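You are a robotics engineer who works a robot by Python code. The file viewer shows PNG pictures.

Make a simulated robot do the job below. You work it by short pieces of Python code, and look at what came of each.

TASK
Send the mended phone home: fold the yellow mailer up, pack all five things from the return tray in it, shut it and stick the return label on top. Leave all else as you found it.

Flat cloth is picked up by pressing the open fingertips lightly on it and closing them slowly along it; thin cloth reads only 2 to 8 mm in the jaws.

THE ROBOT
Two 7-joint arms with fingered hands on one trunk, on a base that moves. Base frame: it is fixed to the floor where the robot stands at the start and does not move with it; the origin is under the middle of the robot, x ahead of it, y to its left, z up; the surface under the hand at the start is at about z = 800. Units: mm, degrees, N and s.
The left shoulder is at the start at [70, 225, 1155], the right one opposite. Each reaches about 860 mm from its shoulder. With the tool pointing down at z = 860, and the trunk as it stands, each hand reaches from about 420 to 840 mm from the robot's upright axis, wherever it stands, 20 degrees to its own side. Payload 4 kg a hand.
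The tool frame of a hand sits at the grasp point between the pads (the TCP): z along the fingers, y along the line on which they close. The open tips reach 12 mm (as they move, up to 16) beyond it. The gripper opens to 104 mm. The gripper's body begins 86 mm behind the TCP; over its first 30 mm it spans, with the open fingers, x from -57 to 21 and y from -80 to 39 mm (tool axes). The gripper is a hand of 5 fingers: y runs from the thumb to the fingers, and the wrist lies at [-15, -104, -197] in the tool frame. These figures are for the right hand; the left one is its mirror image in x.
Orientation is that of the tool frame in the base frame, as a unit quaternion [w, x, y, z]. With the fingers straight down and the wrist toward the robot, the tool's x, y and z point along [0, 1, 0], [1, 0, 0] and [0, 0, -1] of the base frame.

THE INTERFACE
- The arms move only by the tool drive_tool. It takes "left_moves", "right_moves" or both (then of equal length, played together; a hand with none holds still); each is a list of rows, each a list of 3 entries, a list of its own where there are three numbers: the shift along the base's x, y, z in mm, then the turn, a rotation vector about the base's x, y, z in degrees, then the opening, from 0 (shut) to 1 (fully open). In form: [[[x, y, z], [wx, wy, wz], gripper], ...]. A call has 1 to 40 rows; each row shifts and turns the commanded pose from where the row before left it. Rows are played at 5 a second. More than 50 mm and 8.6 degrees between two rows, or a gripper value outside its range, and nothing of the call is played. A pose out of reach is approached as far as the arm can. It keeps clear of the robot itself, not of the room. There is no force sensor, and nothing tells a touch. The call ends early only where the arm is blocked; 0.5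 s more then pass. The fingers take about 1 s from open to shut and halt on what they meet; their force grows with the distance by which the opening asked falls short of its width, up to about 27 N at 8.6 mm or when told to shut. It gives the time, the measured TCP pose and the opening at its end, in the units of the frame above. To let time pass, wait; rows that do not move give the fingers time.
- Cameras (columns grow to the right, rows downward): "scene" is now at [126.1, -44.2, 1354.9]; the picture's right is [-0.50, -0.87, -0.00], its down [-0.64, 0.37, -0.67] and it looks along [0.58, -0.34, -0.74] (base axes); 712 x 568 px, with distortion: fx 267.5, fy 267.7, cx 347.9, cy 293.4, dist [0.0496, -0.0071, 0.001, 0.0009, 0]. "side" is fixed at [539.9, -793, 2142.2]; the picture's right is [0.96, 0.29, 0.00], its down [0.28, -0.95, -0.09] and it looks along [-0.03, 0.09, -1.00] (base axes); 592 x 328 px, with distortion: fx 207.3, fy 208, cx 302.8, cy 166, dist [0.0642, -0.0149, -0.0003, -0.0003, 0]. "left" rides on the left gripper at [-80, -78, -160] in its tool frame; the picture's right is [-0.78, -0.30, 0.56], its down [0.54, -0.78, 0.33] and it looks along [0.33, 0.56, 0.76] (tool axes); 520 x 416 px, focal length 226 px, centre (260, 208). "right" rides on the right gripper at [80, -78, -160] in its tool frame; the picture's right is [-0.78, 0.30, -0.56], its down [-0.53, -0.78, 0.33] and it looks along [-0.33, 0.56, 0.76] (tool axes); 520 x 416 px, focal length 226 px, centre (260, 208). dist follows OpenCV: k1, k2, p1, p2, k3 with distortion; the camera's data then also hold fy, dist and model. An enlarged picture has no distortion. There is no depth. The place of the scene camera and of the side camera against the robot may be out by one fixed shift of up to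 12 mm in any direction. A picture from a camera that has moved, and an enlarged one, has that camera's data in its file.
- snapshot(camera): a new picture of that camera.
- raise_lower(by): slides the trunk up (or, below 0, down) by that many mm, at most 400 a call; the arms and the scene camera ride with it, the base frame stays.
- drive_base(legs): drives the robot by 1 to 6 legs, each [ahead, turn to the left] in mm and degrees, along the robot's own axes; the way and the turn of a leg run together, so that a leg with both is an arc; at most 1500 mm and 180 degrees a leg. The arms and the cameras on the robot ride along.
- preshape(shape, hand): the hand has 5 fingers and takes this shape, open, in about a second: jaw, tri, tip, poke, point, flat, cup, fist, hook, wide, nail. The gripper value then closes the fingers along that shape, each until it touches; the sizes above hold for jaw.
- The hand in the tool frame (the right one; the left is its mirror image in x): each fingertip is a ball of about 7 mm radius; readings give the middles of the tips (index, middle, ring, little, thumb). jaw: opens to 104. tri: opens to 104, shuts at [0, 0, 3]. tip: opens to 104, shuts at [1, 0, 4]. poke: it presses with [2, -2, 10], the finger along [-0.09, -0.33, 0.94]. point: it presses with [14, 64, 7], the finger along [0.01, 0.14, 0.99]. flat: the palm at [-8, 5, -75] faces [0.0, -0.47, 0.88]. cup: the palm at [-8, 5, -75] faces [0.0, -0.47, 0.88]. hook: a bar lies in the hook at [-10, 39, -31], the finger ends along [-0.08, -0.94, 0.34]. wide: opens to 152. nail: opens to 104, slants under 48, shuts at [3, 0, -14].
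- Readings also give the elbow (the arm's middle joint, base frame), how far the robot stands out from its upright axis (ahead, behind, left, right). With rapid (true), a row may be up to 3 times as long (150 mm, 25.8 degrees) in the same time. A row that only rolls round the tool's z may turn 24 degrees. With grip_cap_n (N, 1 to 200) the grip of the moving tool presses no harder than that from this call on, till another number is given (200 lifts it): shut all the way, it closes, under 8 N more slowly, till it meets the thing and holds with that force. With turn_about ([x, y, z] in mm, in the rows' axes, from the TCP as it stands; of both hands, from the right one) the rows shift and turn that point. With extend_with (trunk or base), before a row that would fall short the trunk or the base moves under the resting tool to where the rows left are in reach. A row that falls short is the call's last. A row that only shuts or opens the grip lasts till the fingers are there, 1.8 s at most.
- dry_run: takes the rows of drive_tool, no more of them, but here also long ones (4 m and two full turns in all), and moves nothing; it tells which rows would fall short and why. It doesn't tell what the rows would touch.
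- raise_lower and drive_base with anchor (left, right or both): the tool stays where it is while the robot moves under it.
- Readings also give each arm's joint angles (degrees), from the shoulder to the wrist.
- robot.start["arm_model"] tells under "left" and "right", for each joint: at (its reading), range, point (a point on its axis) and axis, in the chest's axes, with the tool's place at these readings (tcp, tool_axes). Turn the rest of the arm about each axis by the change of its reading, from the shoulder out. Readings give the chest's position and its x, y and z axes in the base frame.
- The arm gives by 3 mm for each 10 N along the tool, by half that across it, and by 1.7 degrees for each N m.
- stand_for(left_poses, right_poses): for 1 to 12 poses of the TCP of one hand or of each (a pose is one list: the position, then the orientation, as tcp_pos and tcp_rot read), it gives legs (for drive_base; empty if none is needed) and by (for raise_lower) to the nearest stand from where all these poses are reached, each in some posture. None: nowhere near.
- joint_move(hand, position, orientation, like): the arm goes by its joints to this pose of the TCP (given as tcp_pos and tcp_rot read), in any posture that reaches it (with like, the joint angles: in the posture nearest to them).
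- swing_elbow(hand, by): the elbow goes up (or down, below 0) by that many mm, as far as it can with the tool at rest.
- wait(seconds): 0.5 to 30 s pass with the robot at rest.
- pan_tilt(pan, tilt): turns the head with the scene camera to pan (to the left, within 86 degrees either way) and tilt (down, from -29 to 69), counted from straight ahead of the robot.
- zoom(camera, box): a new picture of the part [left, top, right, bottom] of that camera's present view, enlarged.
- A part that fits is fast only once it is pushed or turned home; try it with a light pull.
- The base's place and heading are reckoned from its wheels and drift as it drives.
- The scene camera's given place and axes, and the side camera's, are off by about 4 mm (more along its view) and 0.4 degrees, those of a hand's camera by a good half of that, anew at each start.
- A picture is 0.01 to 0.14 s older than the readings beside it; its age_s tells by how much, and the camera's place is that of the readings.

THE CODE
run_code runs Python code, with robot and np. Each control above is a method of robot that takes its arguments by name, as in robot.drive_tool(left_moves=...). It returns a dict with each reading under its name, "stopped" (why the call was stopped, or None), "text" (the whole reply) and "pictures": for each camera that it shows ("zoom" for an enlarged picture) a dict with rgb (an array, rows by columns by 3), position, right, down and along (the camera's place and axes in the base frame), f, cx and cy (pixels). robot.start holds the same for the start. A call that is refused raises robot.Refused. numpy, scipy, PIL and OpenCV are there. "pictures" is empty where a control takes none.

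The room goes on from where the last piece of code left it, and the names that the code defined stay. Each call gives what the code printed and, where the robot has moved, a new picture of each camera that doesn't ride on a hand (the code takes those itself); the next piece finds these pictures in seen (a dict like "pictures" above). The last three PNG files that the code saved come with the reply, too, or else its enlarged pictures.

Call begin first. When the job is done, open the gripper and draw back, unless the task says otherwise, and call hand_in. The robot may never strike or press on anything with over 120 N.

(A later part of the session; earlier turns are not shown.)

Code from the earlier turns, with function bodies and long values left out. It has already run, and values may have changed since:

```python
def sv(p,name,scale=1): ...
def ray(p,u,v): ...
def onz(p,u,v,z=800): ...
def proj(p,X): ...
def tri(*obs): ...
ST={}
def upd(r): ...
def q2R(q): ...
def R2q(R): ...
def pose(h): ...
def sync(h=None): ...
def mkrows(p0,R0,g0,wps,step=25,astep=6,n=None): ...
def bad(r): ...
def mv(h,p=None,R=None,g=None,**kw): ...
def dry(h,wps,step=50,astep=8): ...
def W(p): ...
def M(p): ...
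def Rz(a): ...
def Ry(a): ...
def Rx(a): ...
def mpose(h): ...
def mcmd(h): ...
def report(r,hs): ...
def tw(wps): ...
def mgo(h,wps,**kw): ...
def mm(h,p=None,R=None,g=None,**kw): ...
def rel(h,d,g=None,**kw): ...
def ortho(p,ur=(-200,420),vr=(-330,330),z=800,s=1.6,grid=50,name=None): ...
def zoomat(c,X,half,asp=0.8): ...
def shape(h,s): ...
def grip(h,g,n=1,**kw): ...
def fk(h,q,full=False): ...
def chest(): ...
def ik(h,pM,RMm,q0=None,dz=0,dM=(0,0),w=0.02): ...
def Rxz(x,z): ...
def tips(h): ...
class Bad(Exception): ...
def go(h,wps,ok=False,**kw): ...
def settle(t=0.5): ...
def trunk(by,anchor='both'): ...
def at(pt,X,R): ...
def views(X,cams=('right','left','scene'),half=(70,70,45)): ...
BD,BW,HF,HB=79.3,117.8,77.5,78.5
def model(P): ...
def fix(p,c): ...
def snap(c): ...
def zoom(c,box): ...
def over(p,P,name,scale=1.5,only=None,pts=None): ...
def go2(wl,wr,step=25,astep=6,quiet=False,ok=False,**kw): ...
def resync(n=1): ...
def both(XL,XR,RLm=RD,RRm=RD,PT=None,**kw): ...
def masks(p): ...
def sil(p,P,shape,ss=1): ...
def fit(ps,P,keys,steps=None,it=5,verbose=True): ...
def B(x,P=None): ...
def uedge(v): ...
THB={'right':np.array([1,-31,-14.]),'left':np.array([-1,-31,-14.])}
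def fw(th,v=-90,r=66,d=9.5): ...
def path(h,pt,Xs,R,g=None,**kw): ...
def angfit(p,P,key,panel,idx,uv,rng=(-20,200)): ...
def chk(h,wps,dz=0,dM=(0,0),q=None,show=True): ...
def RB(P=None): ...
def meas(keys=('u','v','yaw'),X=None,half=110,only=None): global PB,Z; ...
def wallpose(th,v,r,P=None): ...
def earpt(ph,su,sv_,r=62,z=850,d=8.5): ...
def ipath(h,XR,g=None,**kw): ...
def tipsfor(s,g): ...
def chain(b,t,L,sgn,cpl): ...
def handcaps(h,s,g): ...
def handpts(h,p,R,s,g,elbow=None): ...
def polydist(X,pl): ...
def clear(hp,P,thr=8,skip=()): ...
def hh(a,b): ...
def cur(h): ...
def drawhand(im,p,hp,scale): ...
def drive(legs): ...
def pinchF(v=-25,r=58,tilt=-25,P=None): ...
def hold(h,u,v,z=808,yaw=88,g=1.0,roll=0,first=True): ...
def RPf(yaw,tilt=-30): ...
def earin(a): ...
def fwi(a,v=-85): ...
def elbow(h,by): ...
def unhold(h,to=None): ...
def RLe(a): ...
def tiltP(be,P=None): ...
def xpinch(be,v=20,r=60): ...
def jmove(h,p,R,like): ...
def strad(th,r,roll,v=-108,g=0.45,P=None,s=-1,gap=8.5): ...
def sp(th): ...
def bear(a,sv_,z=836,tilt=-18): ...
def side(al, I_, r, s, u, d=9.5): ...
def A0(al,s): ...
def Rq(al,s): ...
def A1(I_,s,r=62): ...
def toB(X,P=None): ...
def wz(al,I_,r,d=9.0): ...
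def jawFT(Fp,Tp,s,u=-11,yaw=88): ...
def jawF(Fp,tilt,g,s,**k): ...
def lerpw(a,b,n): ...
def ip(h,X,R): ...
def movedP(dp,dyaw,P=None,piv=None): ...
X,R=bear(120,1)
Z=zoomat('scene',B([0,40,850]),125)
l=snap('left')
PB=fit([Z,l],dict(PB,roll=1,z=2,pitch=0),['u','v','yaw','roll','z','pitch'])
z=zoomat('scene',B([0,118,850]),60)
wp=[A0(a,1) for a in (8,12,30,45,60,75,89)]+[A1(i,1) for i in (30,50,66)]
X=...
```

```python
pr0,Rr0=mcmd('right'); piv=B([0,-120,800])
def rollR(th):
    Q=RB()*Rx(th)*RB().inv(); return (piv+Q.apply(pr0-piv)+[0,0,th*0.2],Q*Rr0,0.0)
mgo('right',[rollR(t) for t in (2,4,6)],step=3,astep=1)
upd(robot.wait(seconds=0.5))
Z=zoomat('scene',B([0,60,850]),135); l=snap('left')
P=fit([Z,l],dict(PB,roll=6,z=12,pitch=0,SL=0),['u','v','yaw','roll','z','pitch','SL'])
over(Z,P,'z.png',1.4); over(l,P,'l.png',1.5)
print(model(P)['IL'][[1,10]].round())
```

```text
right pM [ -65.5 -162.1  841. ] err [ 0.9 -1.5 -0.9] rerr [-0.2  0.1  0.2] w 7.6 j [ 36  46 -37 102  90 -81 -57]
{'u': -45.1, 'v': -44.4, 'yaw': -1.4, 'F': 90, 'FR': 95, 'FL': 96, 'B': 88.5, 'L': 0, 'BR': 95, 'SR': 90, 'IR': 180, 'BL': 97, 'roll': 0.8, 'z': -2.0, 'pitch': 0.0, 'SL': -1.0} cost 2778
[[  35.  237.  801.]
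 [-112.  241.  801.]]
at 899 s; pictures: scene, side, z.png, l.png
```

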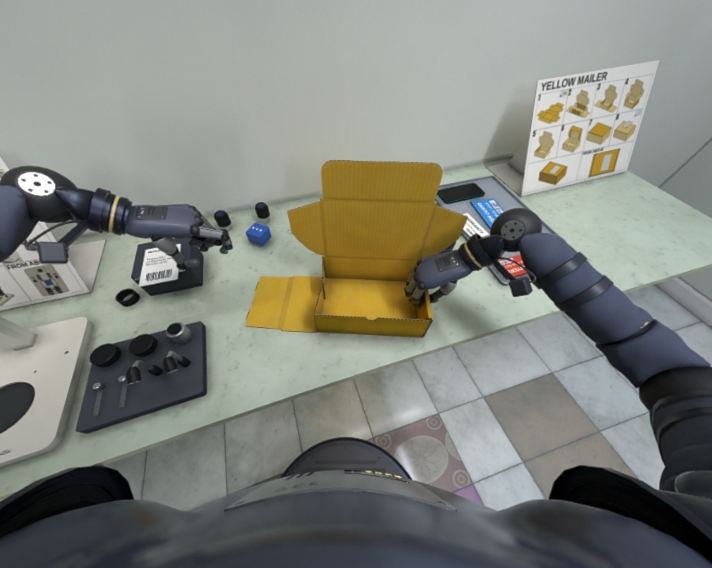

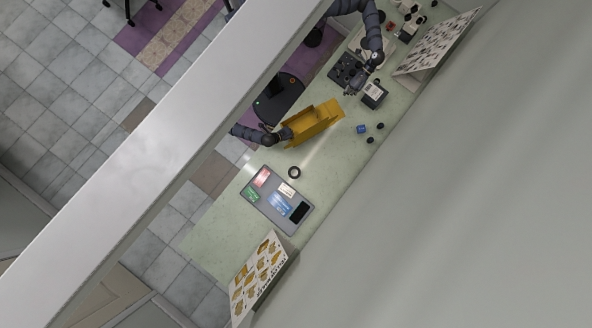

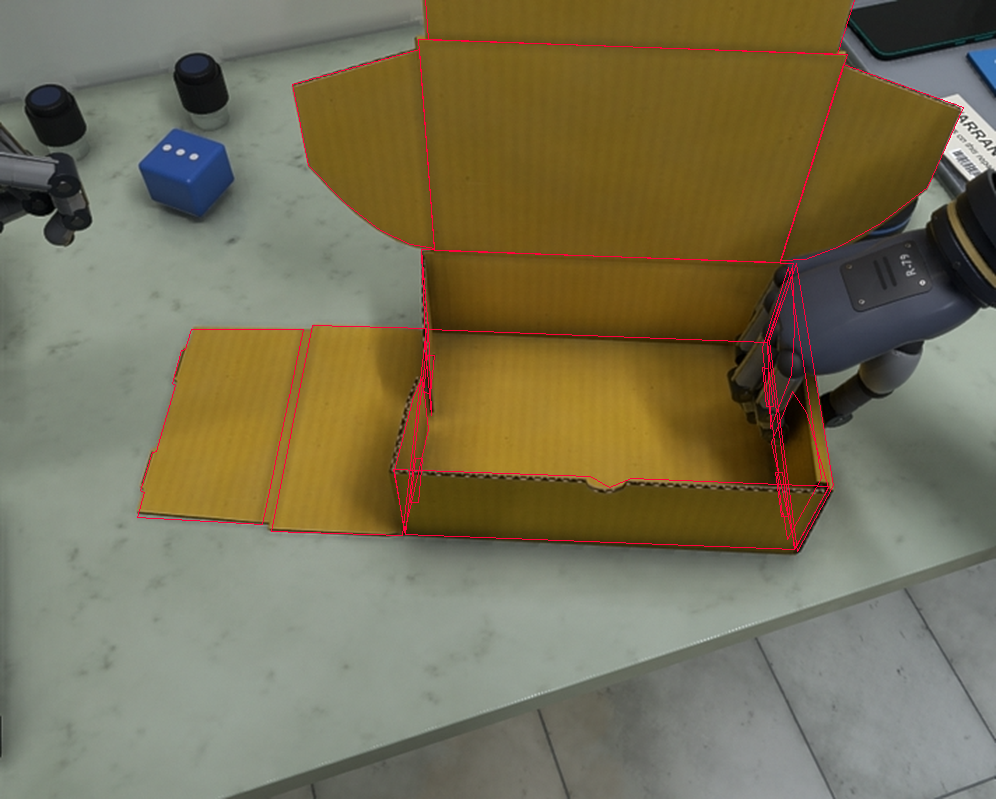

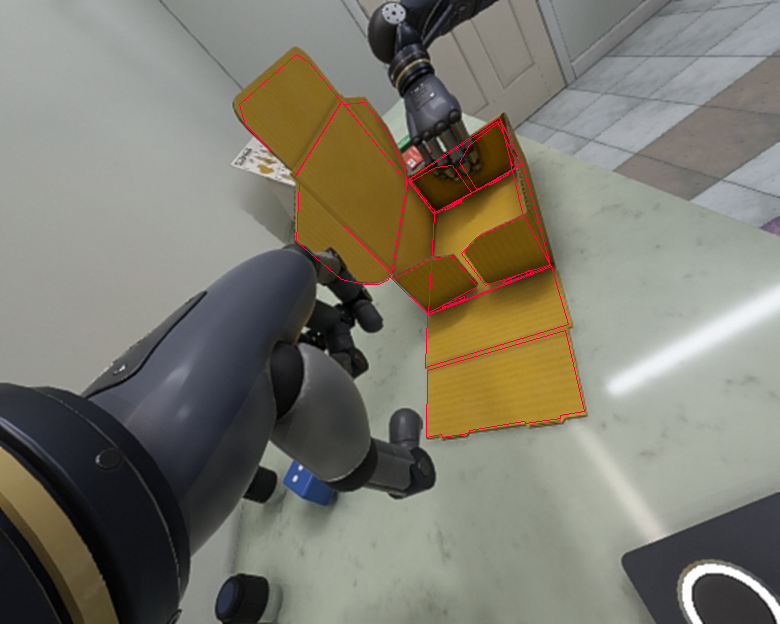

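```python
mgo('right',[rollR(t) for t in (4,2,0)],step=3,astep=1.5)
meas(keys=('u','v','yaw'))
pr0,Rr0=mcmd('right'); piv=B([BD+1,0,800])
def pitchR(th):
    Q=RB()*Ry(th)*RB().inv(); return (piv+Q.apply(pr0-piv),Q*Rr0,0.0)
e=chk('right',[pitchR(t) for t in (0,9,17)])
if e<1:
    mgo('right',[pitchR(t) for t in (4,8,12,17)],step=3,astep=1.2)
    upd(robot.wait(seconds=0.5))
    Z=zoomat('scene',B([0,60,850]),135); l=snap('left')
    P=tiltP(17); P['B']=88.5
    P=fit([Z,l],dict(P,SL=0),['u','v','yaw','roll','z','pitch'])
    over(Z,P,'z.png',1.4); over(l,P,'l.png',1.5)
    print(model(P)['IL'][[1,10]].round())
```

```text
right pM [ -66.6 -157.4  841.6] err [-0.2 -1.1  1.1] rerr [0.2 0.2 0.3] w 7.7 j [ 39  44 -41 104  85 -84 -52]
{'u': -46.6, 'v': -40.7, 'yaw': -3.1, 'F': 90, 'FR': 95, 'FL': 96, 'B': 88.5, 'L': 0, 'BR': 95, 'SR': 90, 'IR': 180, 'BL': 97, 'roll': 0, 'z': 0, 'pitch': 0} cost 1496
right [ -66. -156.  840.] [ 39  44 -41 104  85 -84 -52] 0.0 elbow [-284. -434.  975.] wrist [ -44. -249. 1043.]
right [ -59. -157.  855.] [ 44  40 -42  95  91 -91 -50] 0.0 elbow [-259. -417.  980.] wrist [  -5. -251. 1050.]
right [ -50. -157.  866.] [ 48  37 -43  86  95 -97 -50] 0.0 elbow [-237. -399.  987.] wrist [  30. -253. 1052.]
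right pM [ -52.2 -159.2  866.1] err [-1.7 -2.  -0. ] rerr [-0.  -0.1  0.2] w 8.2 j [ 48  37 -42  87  95 -98 -50]
{'u': np.float64(-41.2), 'v': np.float64(-40.9), 'yaw': -1.6, 'F': 90, 'FR': 95, 'FL': 96, 'B': 88.5, 'L': 0, 'BR': 95, 'SR': 90, 'IR': 180, 'BL': 97, 'roll': 0, 'z': np.float64(19.2), 'pitch': 12.6, 'SL': 0} cost 2810
[[  39.  240.  805.]
 [-105.  244.  837.]]
at 906 s; pictures: scene, side, a.png, z.png, l.png
```

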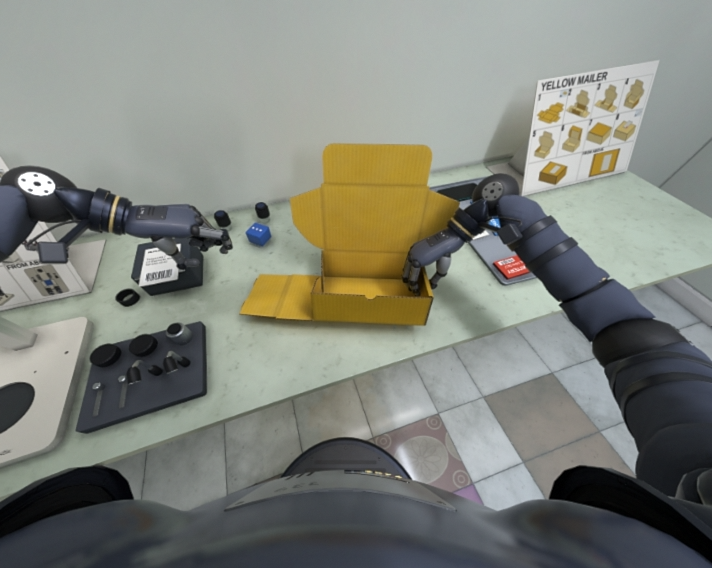

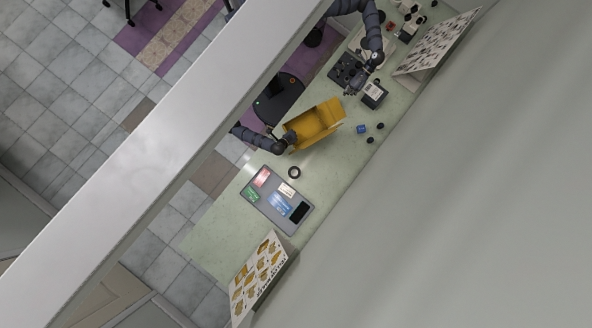

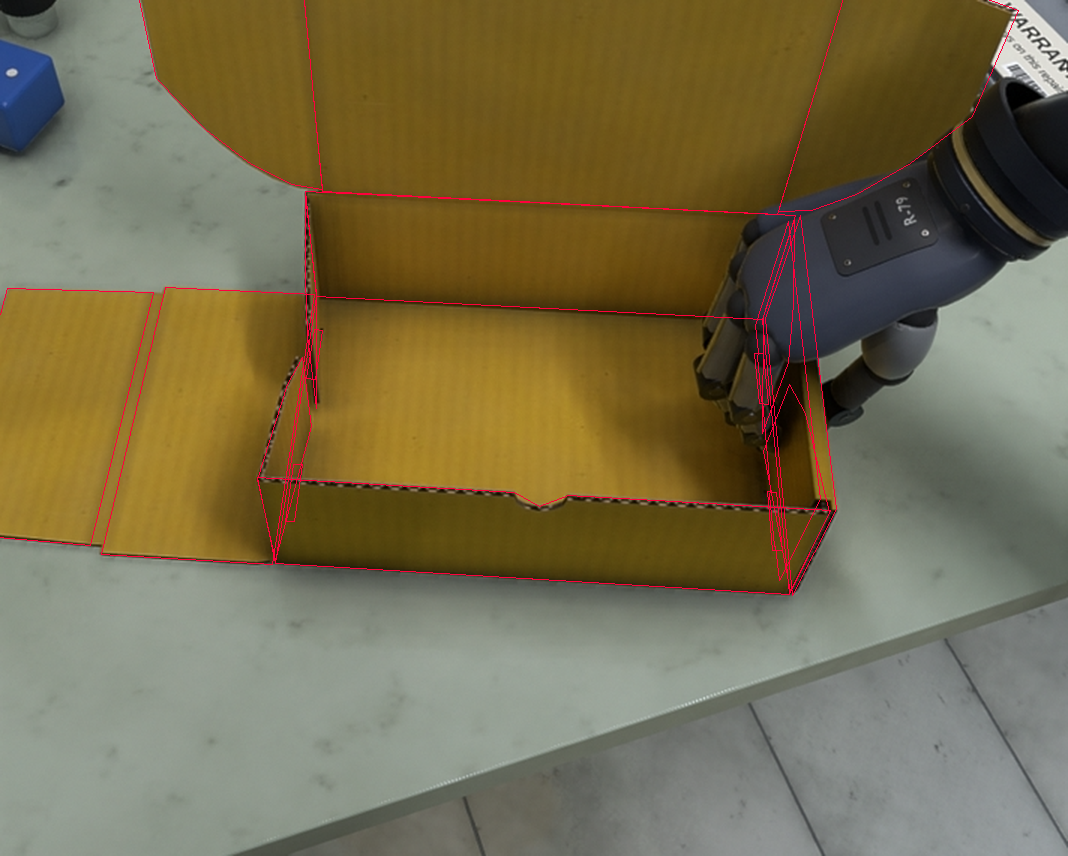

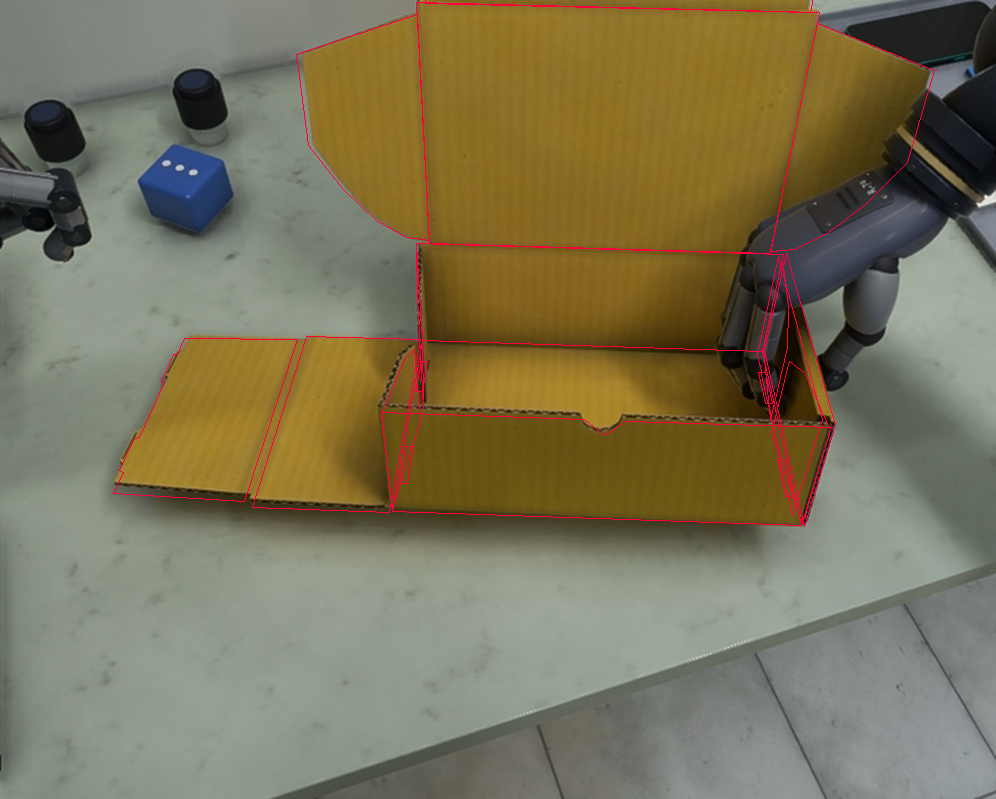

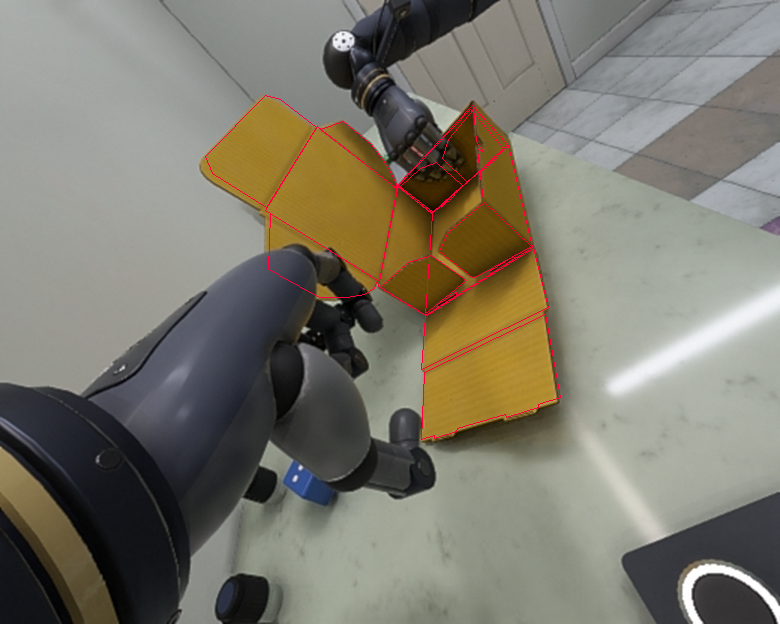

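```python
mgo('right',[pitchR(t) for t in (19,21)],step=3,astep=1.2)
upd(robot.wait(seconds=0.5))
Z=zoomat('scene',B([0,60,850]),135); l=snap('left')
P=fit([Z,l],dict(P,pitch=16,z=23),['u','v','yaw','roll','z','pitch','SL'])
IL=model(P)['IL']; print(IL[[1,10]].round())
c=IL[10] if IL[10][0]<IL[1][0] else IL[1]
Rh=Rq(10,1)
Xt=np.array([c[0]+12,c[1]-13,824.]); dirn=Rz(PB['yaw']-62).apply([1,0,0])
print(c,Xt)
for k in (45,30,15,0):
    p=at(THB['left'],Xt-dirn*k,Rh); hp=handpts('left',p,Rh,'nail',0.45); X,Rr,N=hp; m=X[:,1]+Rr>300
    print(k,clear(hp,P,10),(X[m,2]-Rr[m]).min().round())
chk('left',[(at(THB['left'],Xt-dirn*40+[0,0,z],Rh),Rh) for z in (60,0)]+[(at(THB['left'],Xt,Rh),Rh)])
```

```text
right pM [ -45.8 -160.2  872.7] err [-0.1 -2.7  1.3] rerr [ 0.2 -0.1 -0. ] w 8.2 j [  50   35  -43   81   97 -101  -49]
{'u': np.float64(-38.4), 'v': np.float64(-40.4), 'yaw': -1.8, 'F': 90, 'FR': 95, 'FL': 96, 'B': 88.5, 'L': 0, 'BR': 95, 'SR': 90, 'IR': 180, 'BL': 97, 'roll': 0, 'z': 23, 'pitch': 16.4, 'SL': 0} cost 2662
[[  41.  241.  804.]
 [-100.  245.  846.]]
[-99.99 245.02 845.72] [-87.99 232.02 824.  ]
45 [(5, 'IL', 'index'), (8, 'table', 'thumbP'), (9, 'IL', 'middleM'), (9, 'table', 'thumb')] 808.0
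30 [(5, 'IL', 'middleM'), (6, 'IL', 'middle'), (7, 'IL', 'index'), (8, 'table', 'thumbP'), (9, 'table', 'thumb')] 840.0
15 [(7, 'IL', 'middleM'), (8, 'IL', 'middle'), (8, 'table', 'thumbP'), (9, 'IL', 'index'), (9, 'table', 'thumb')] 884.0
0 [(6, 'IL', 'thumbP'), (8, 'table', 'thumbP'), (9, 'IL', 'middleM'), (9, 'IL', 'thumb'), (9, 'table', 'thumb'), (10, 'IL', 'middle')] 884.0
left [-90. 238. 887.] [ 37  81 -60 114 148 -31 -87] 0.0 elbow [-413.  558. 1107.] wrist [-155.  416. 1006.]
left [-90. 238. 827.] [ 30  76 -60 108 151 -30 -97] 0.0 elbow [-404.  550. 1076.] wrist [-155.  416.  946.]
left [-73. 202. 827.] [ 36  71 -65 108 143 -26 -88] 0.0 elbow [-379.  540. 1059.] wrist [-139.  380.  946.]
at 907 s; pictures: scene, side, 757_zoom.png
```

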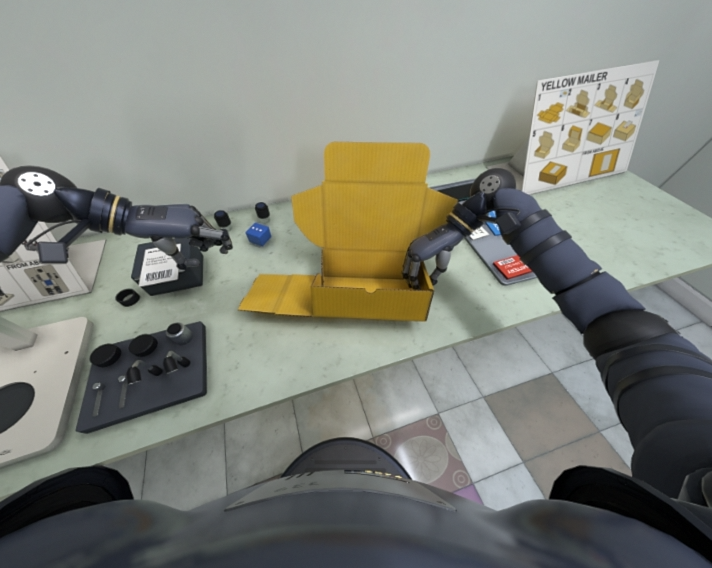

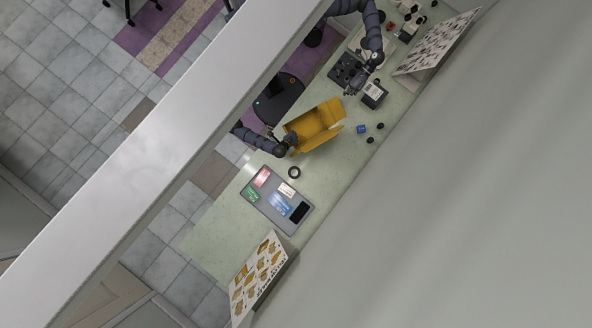

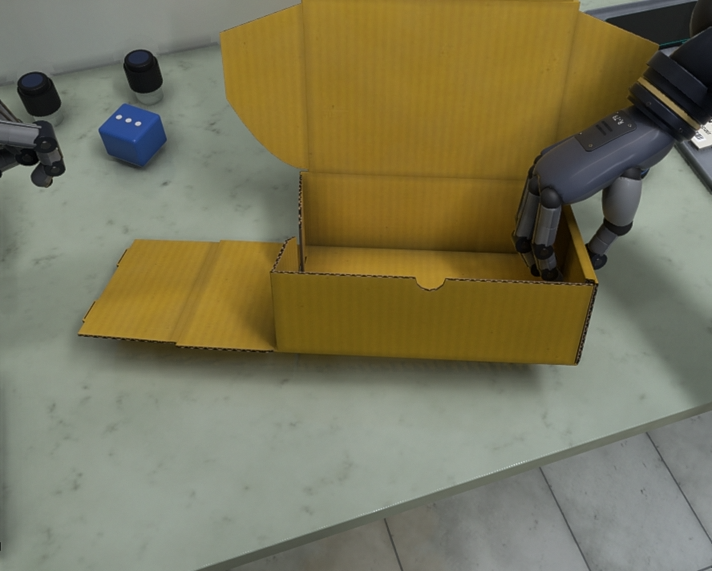

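```python
sync('left')
tp=lambda X:(at(THB['left'],X,Rh),Rh,0.45)
mgo('left',[tp(Xt-dirn*36+[0,0,70]),tp(Xt-dirn*36+[0,0,2])],step=15,astep=4)
mgo('left',[tp(Xt)],step=6)
print(tips('left').round())
l=snap('left'); over(l,P,'l.png',1.5)
z=zoomat('scene',Xt,70); over(z,P,'z.png',1.2)
```

```text
left pM [-88.8 235.7 830.6] err [-0.8  1.3  1.2] rerr [ 0.1 -0.   0.2] w 45.5 j [ 31  76 -62 108 151 -30 -96]
left pM [-73.5 203.5 828.5] err [-0.6  1.7  1.1] rerr [0.2 0.  0.1] w 45.5 j [ 36  71 -65 108 143 -26 -88]
[[-66. 185. 856.]
 [-76. 232. 867.]
 [-66. 244. 873.]
 [-56. 253. 878.]
 [-89. 234. 826.]]
at 912 s; pictures: scene, side, l.png, z.png
```

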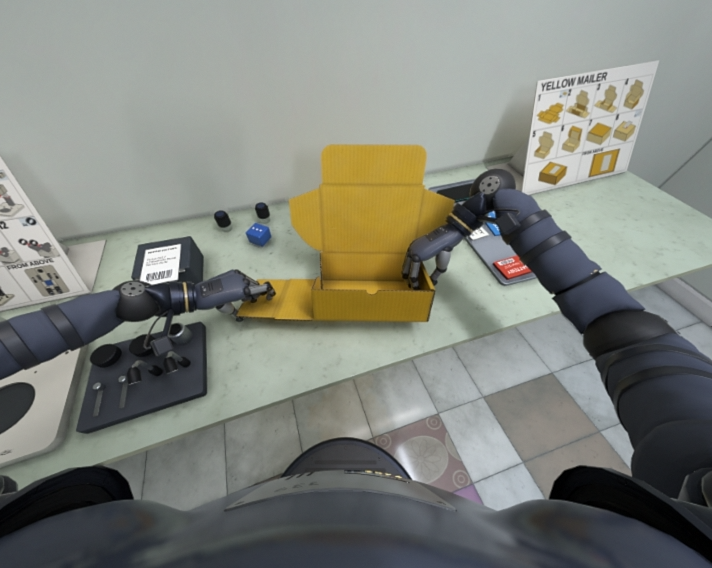

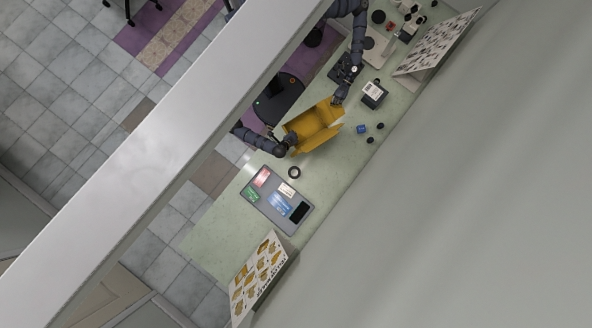

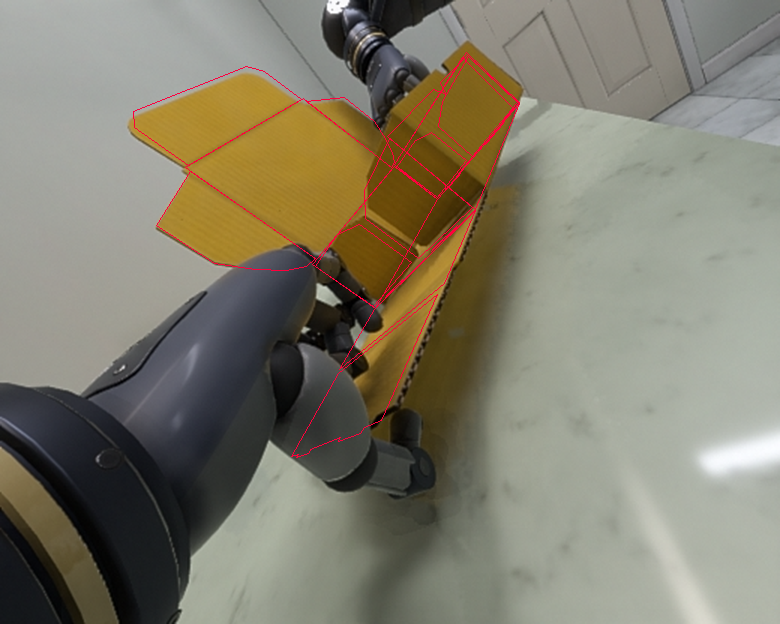

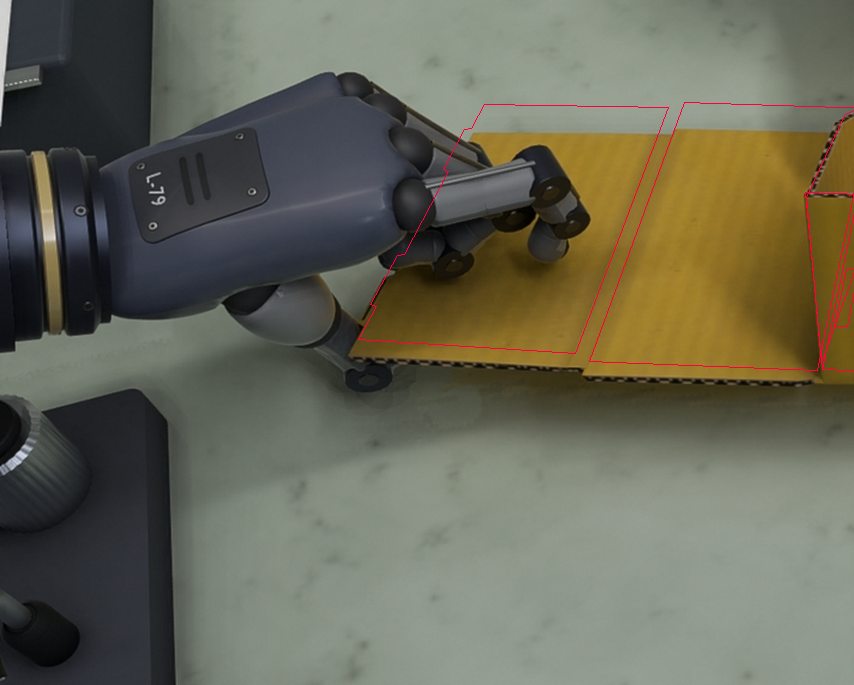

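```python
mgo('right',[pitchR(t) for t in (17,12,8,4,0)],step=3,astep=1.5)
upd(robot.wait(seconds=0.5))
Z=zoomat('scene',B([0,60,850]),135); l=snap('left')
P=fit([Z],dict(PB,pitch=0,z=5,roll=3,SL=4),['u','v','yaw','roll','z','pitch','SL'])
over(l,P,'l.png',1.5); over(Z,P,'z.png',1.4)
print(toB(tips('left'),P).round())
```

```text
right pM [ -65.9 -158.2  841.4] err [ 0.4 -1.8  0.9] rerr [-0.4  0.1  0.1] w 8.1 j [ 38  44 -40 104  85 -84 -52]
{'u': -60.4, 'v': -37.4, 'yaw': -1.4, 'F': 90, 'FR': 95, 'FL': 96, 'B': 88.5, 'L': 0, 'BR': 95, 'SR': 90, 'IR': 180, 'BL': 97, 'roll': 2.1, 'z': 7.0, 'pitch': 1.6, 'SL': 9.0} cost 2025
[[-11. 222. 855.]
 [-22. 269. 867.]
 [-12. 281. 872.]
 [ -3. 291. 878.]
 [-35. 271. 825.]]
at 916 s; pictures: scene, side, l.png, z.png
```

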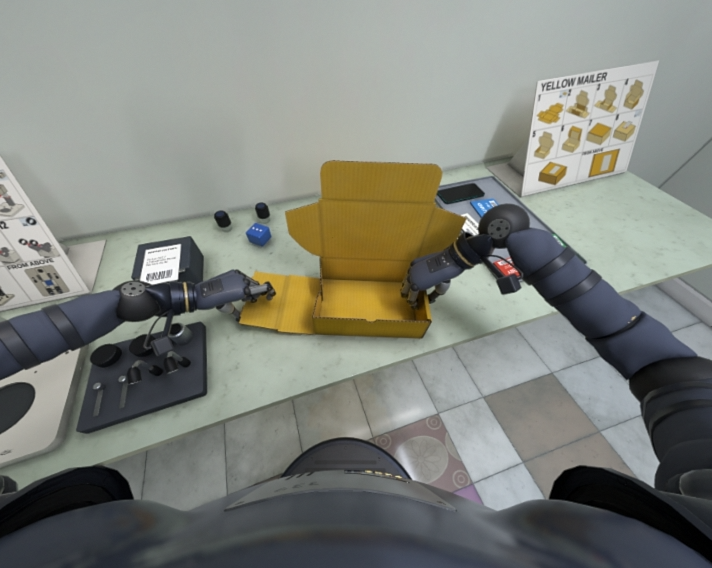

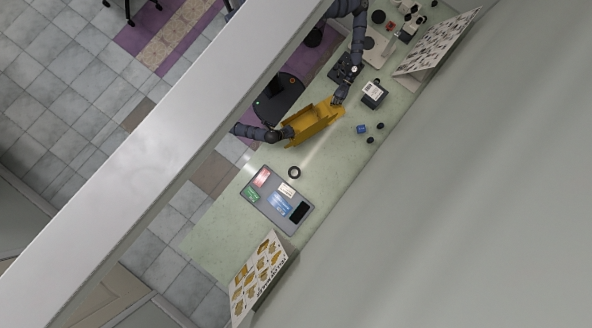

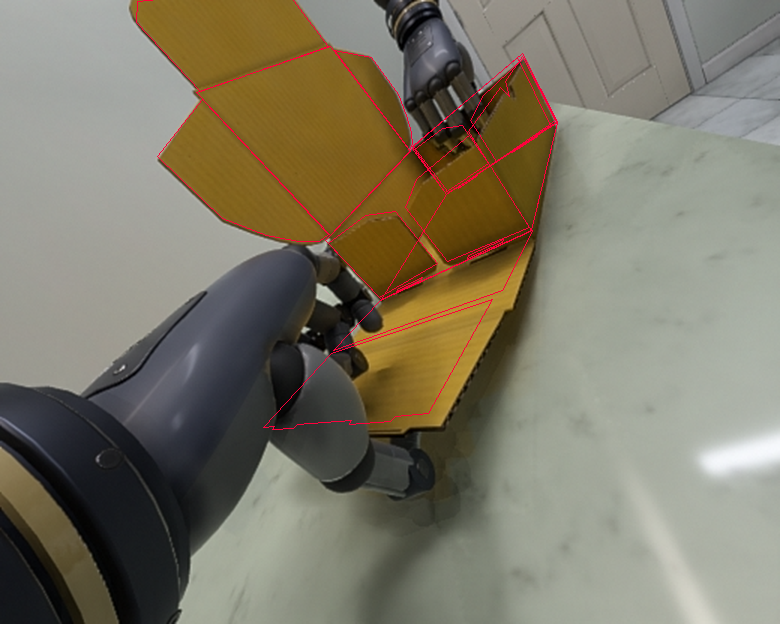

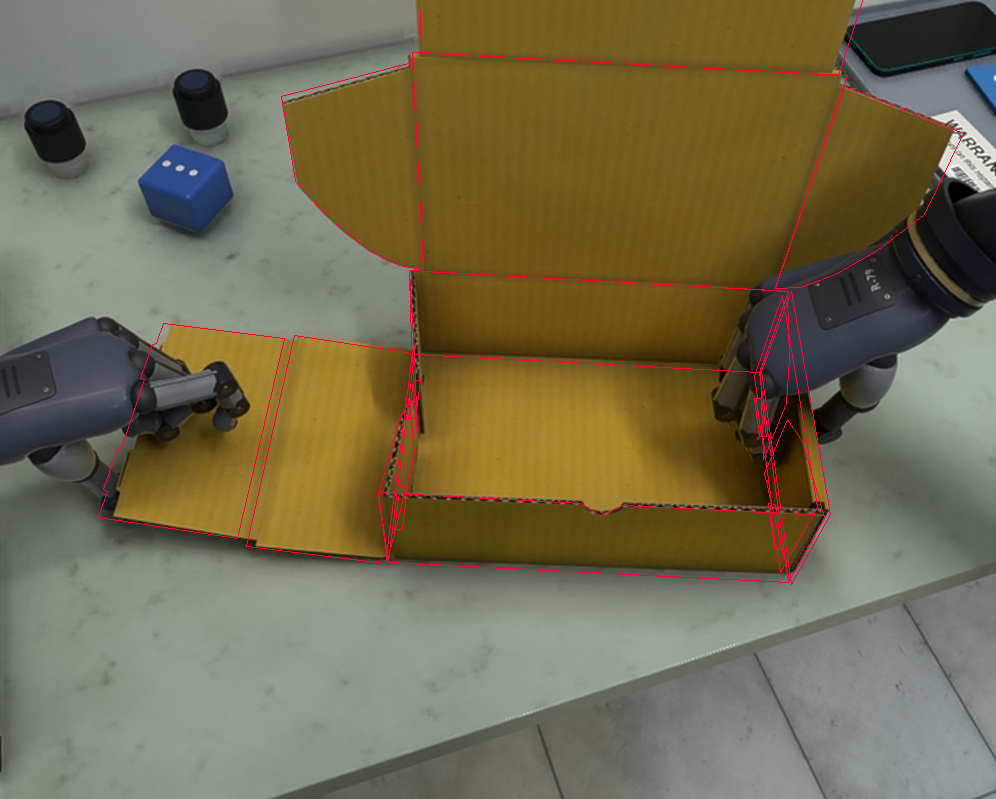

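```python
PB.update(u=-54,v=-39.5,yaw=-1.4)
Rhold=RPf(88,0)
for g,v in [(0.6,-27),(0.5,-22)]:
    print(g,clear(handpts('right',B([-15,v,812]),Rhold,'jaw',g),PB,12,skip=('base',)))
p,R=mcmd('right')
grip('right',0.2,n=2); grip('right',0.35,n=2)
mgo('right',[(p+[0,0,70],R,0.4),(B([-15,-27,915]),Rhold,0.6),(B([-15,-27,840]),Rhold,0.6)],step=20)
Z=zoomat('scene',B([0,60,850]),135); l=snap('left')
P=fit([Z],dict(PB,pitch=0,z=5,roll=3,SL=4),['u','v','yaw','roll','SL'])
over(l,P,'l.png',1.5); over(Z,P,'z.png',1.4)
```

```text
0.6 [(1, 'table', 'middle'), (2, 'table', 'index'), (2, 'table', 'thumb'), (5, 'table', 'ring'), (11, 'table', 'middleM')]
0.5 [(1, 'table', 'middle'), (2, 'table', 'index'), (2, 'table', 'thumb'), (5, 'table', 'ring'), (10, 'table', 'middleM')]
right pM [-71.3 -69.  838.4] err [-1.7 -2.9 -1.6] rerr [-0.1  0.1  0.3] w 60.3 j [ 39  36 -45 108  75 -78 -36]
{'u': -56.0, 'v': -39.0, 'yaw': -1.4, 'F': 90, 'FR': 95, 'FL': 96, 'B': 88.5, 'L': 0, 'BR': 95, 'SR': 90, 'IR': 180, 'BL': 97, 'roll': 2.1, 'z': 5, 'pitch': 0, 'SL': 6.0} cost 1286
at 921 s; pictures: scene, side, l.png, z.png
```

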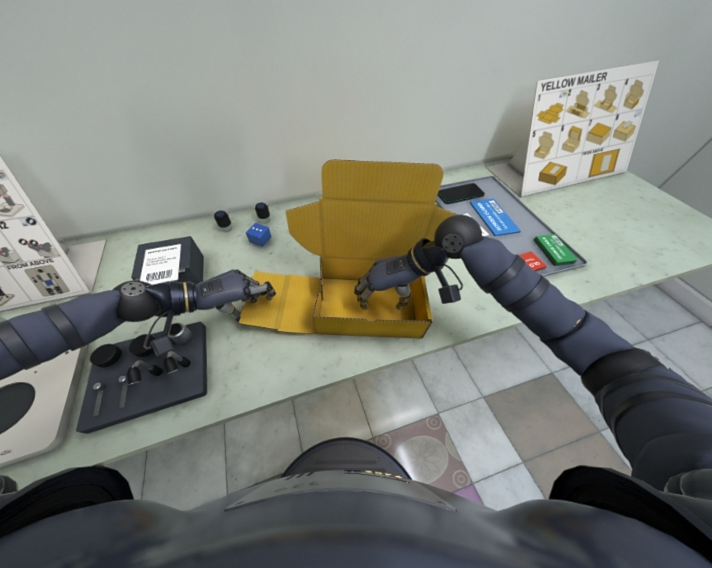

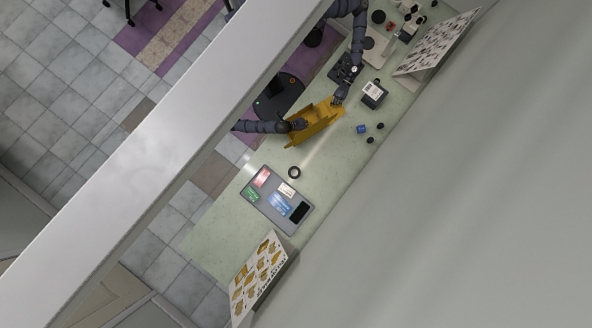

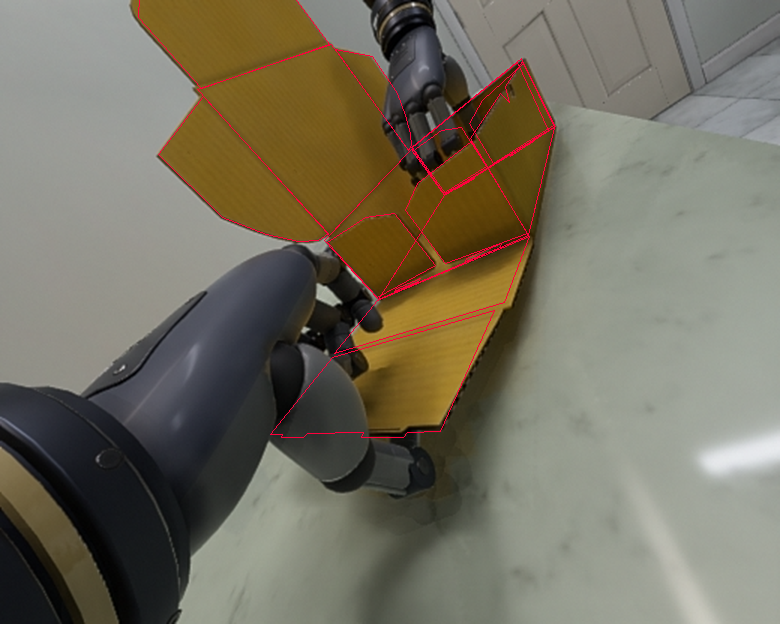

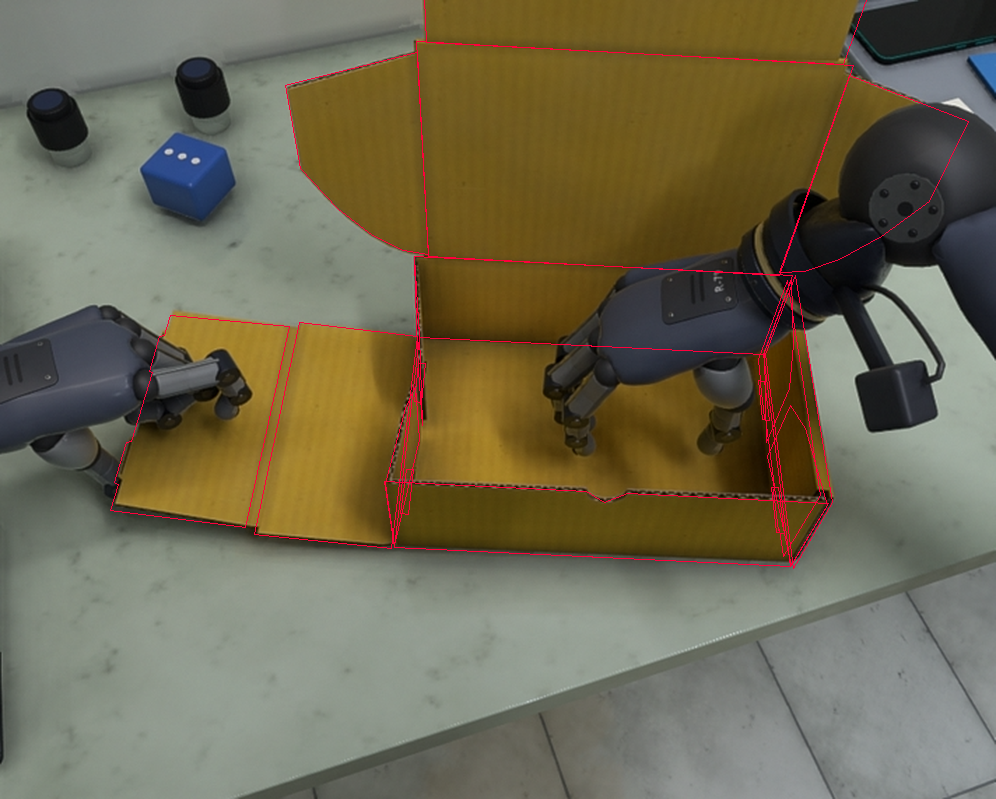

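```python
PB.update(u=-55,v=-39,yaw=-1.4)
mm('left',mcmd('left')[0]+[0,-4,0],step=4,quiet=True)
upd(robot.wait(seconds=0.5)); sync('right')
mm('right',B([-15,-27,808]),Rhold,step=6)
print(toB(tips('right')).round())
def A0b(al,s,r=64): 
    R=Rq(al,s); return at(THB['right' if s<0 else 'left'],side(al,0.3*al,r,s,np.interp(al,[12,45],[-42,-35])),R),R,0.45
mgo('left',[A0b(a,1) for a in (13,18,24,30,37,45)],step=6,astep=2.5)
P=dict(PB,SL=45,IL=13)
Z=zoomat('scene',B([0,60,850]),135); l=snap('left')
over(l,P,'l.png',1.5); over(Z,P,'z.png',1.4)
```

```text
right pM [-69.3 -65.1 814.4] err [1.4 0.6 6.4] rerr [ 0.2 -0.2 -0.1] w 60.4 j [ 37  35 -46 105  73 -75 -37]
[[-18.  11. 811.]
 [ -2.  11. 811.]
 [ 15.  10. 814.]
 [ 30.  14. 826.]
 [-15. -67. 811.]]
left pM [-82.4 152.6 916.5] err [-0.9  3.5  1.2] rerr [ 0.  -0.1  0. ] w 47.1 j [ 54  64 -68 107 136 -48 -75]
at 929 s; pictures: scene, side, l.png, z.png
```

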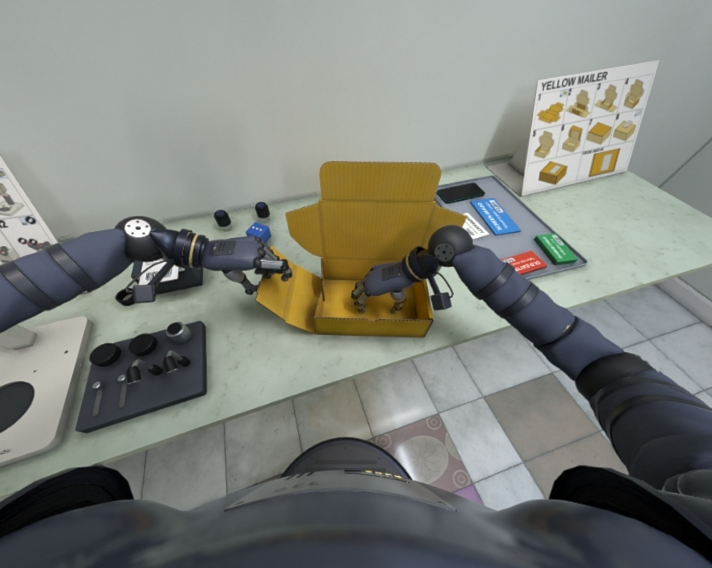

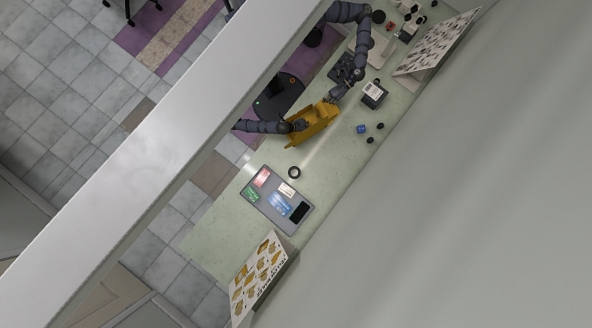

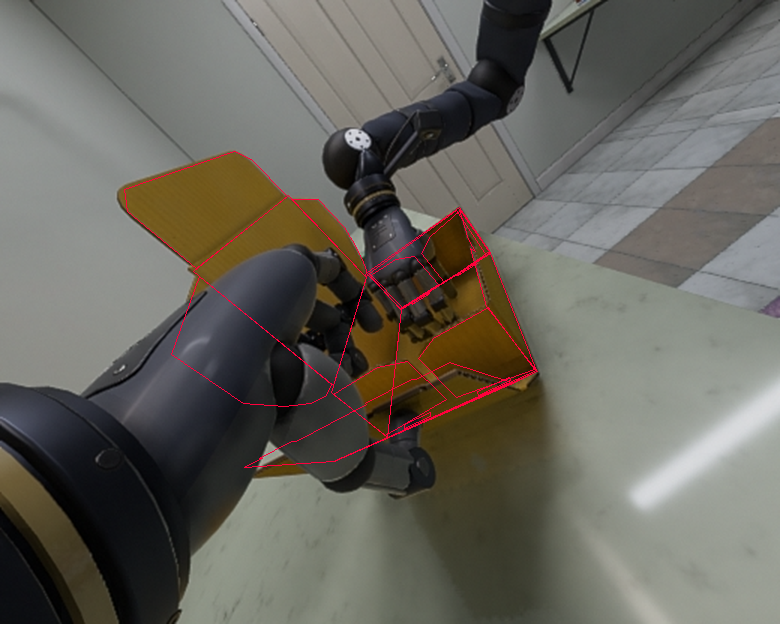

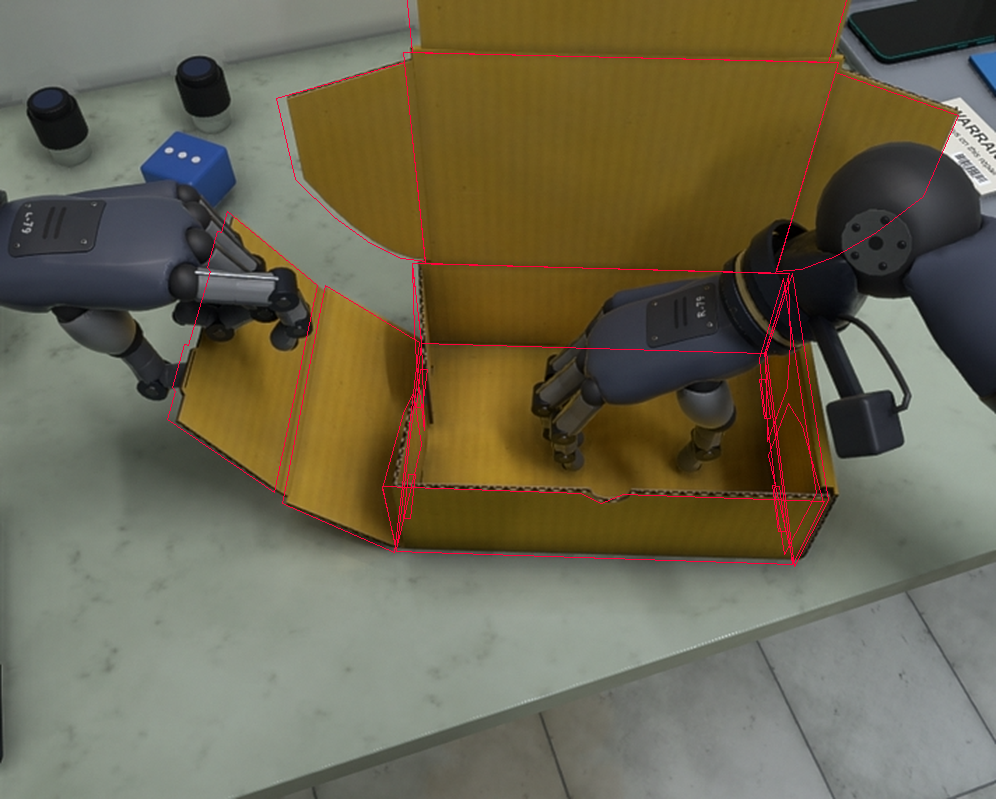

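```python
P=fit([Z],P,['u','v','yaw']); PB.update(u=P['u'],v=P['v'],yaw=P['yaw'])
Rc=cur('right')
wp=[A0b(a,1,62) for a in (52,60,68,75,82,89)]+[A1(i,1,60) for i in (33,40,47,54,60,66)]
for w in wp[3:]:
    hp=handpts('left',w[0],w[1],'nail',0.45); print(hh(hp,Rc),[c for c in clear(hp,PB,10) if c[1] in('L','DL','F','B')])
mgo('left',wp[:6],step=6,astep=2.5)
P=dict(PB,SL=89,IL=27)
Z=zoomat('scene',B([0,60,850]),135); l=snap('left'); r=snap('right')
over(l,P,'l.png',1.5); over(Z,P,'z.png',1.4); over(r,P,'r.png',1.5,only=['SL','IL','F'])
```

```text
{'u': -53.8, 'v': -43.2, 'yaw': -1.0, 'F': 90, 'FR': 95, 'FL': 96, 'B': 88.5, 'L': 0, 'BR': 95, 'SR': 90, 'IR': 180, 'BL': 97, 'roll': 0, 'z': 0, 'pitch': 0, 'SL': 45, 'IL': 13} cost 1947
(85, 'indexM', 'palm') []
(70, 'index', 'palm') []
(54, 'index', 'palm') []
(46, 'index', 'palm') []
(39, 'index', 'palm') []
(32, 'index', 'palm') []
(25, 'index', 'palm') []
(18, 'index', 'palm') []
(11, 'index', 'palm') []
left pM [-81.4  26.7 947.9] err [2.2 2.1 2.3] rerr [ 0.1 -0.1 -0.3] w 47.6 j [ 74  48 -82 113 110 -38 -38]
at 935 s; pictures: scene, side, l.png, z.png, r.png
```

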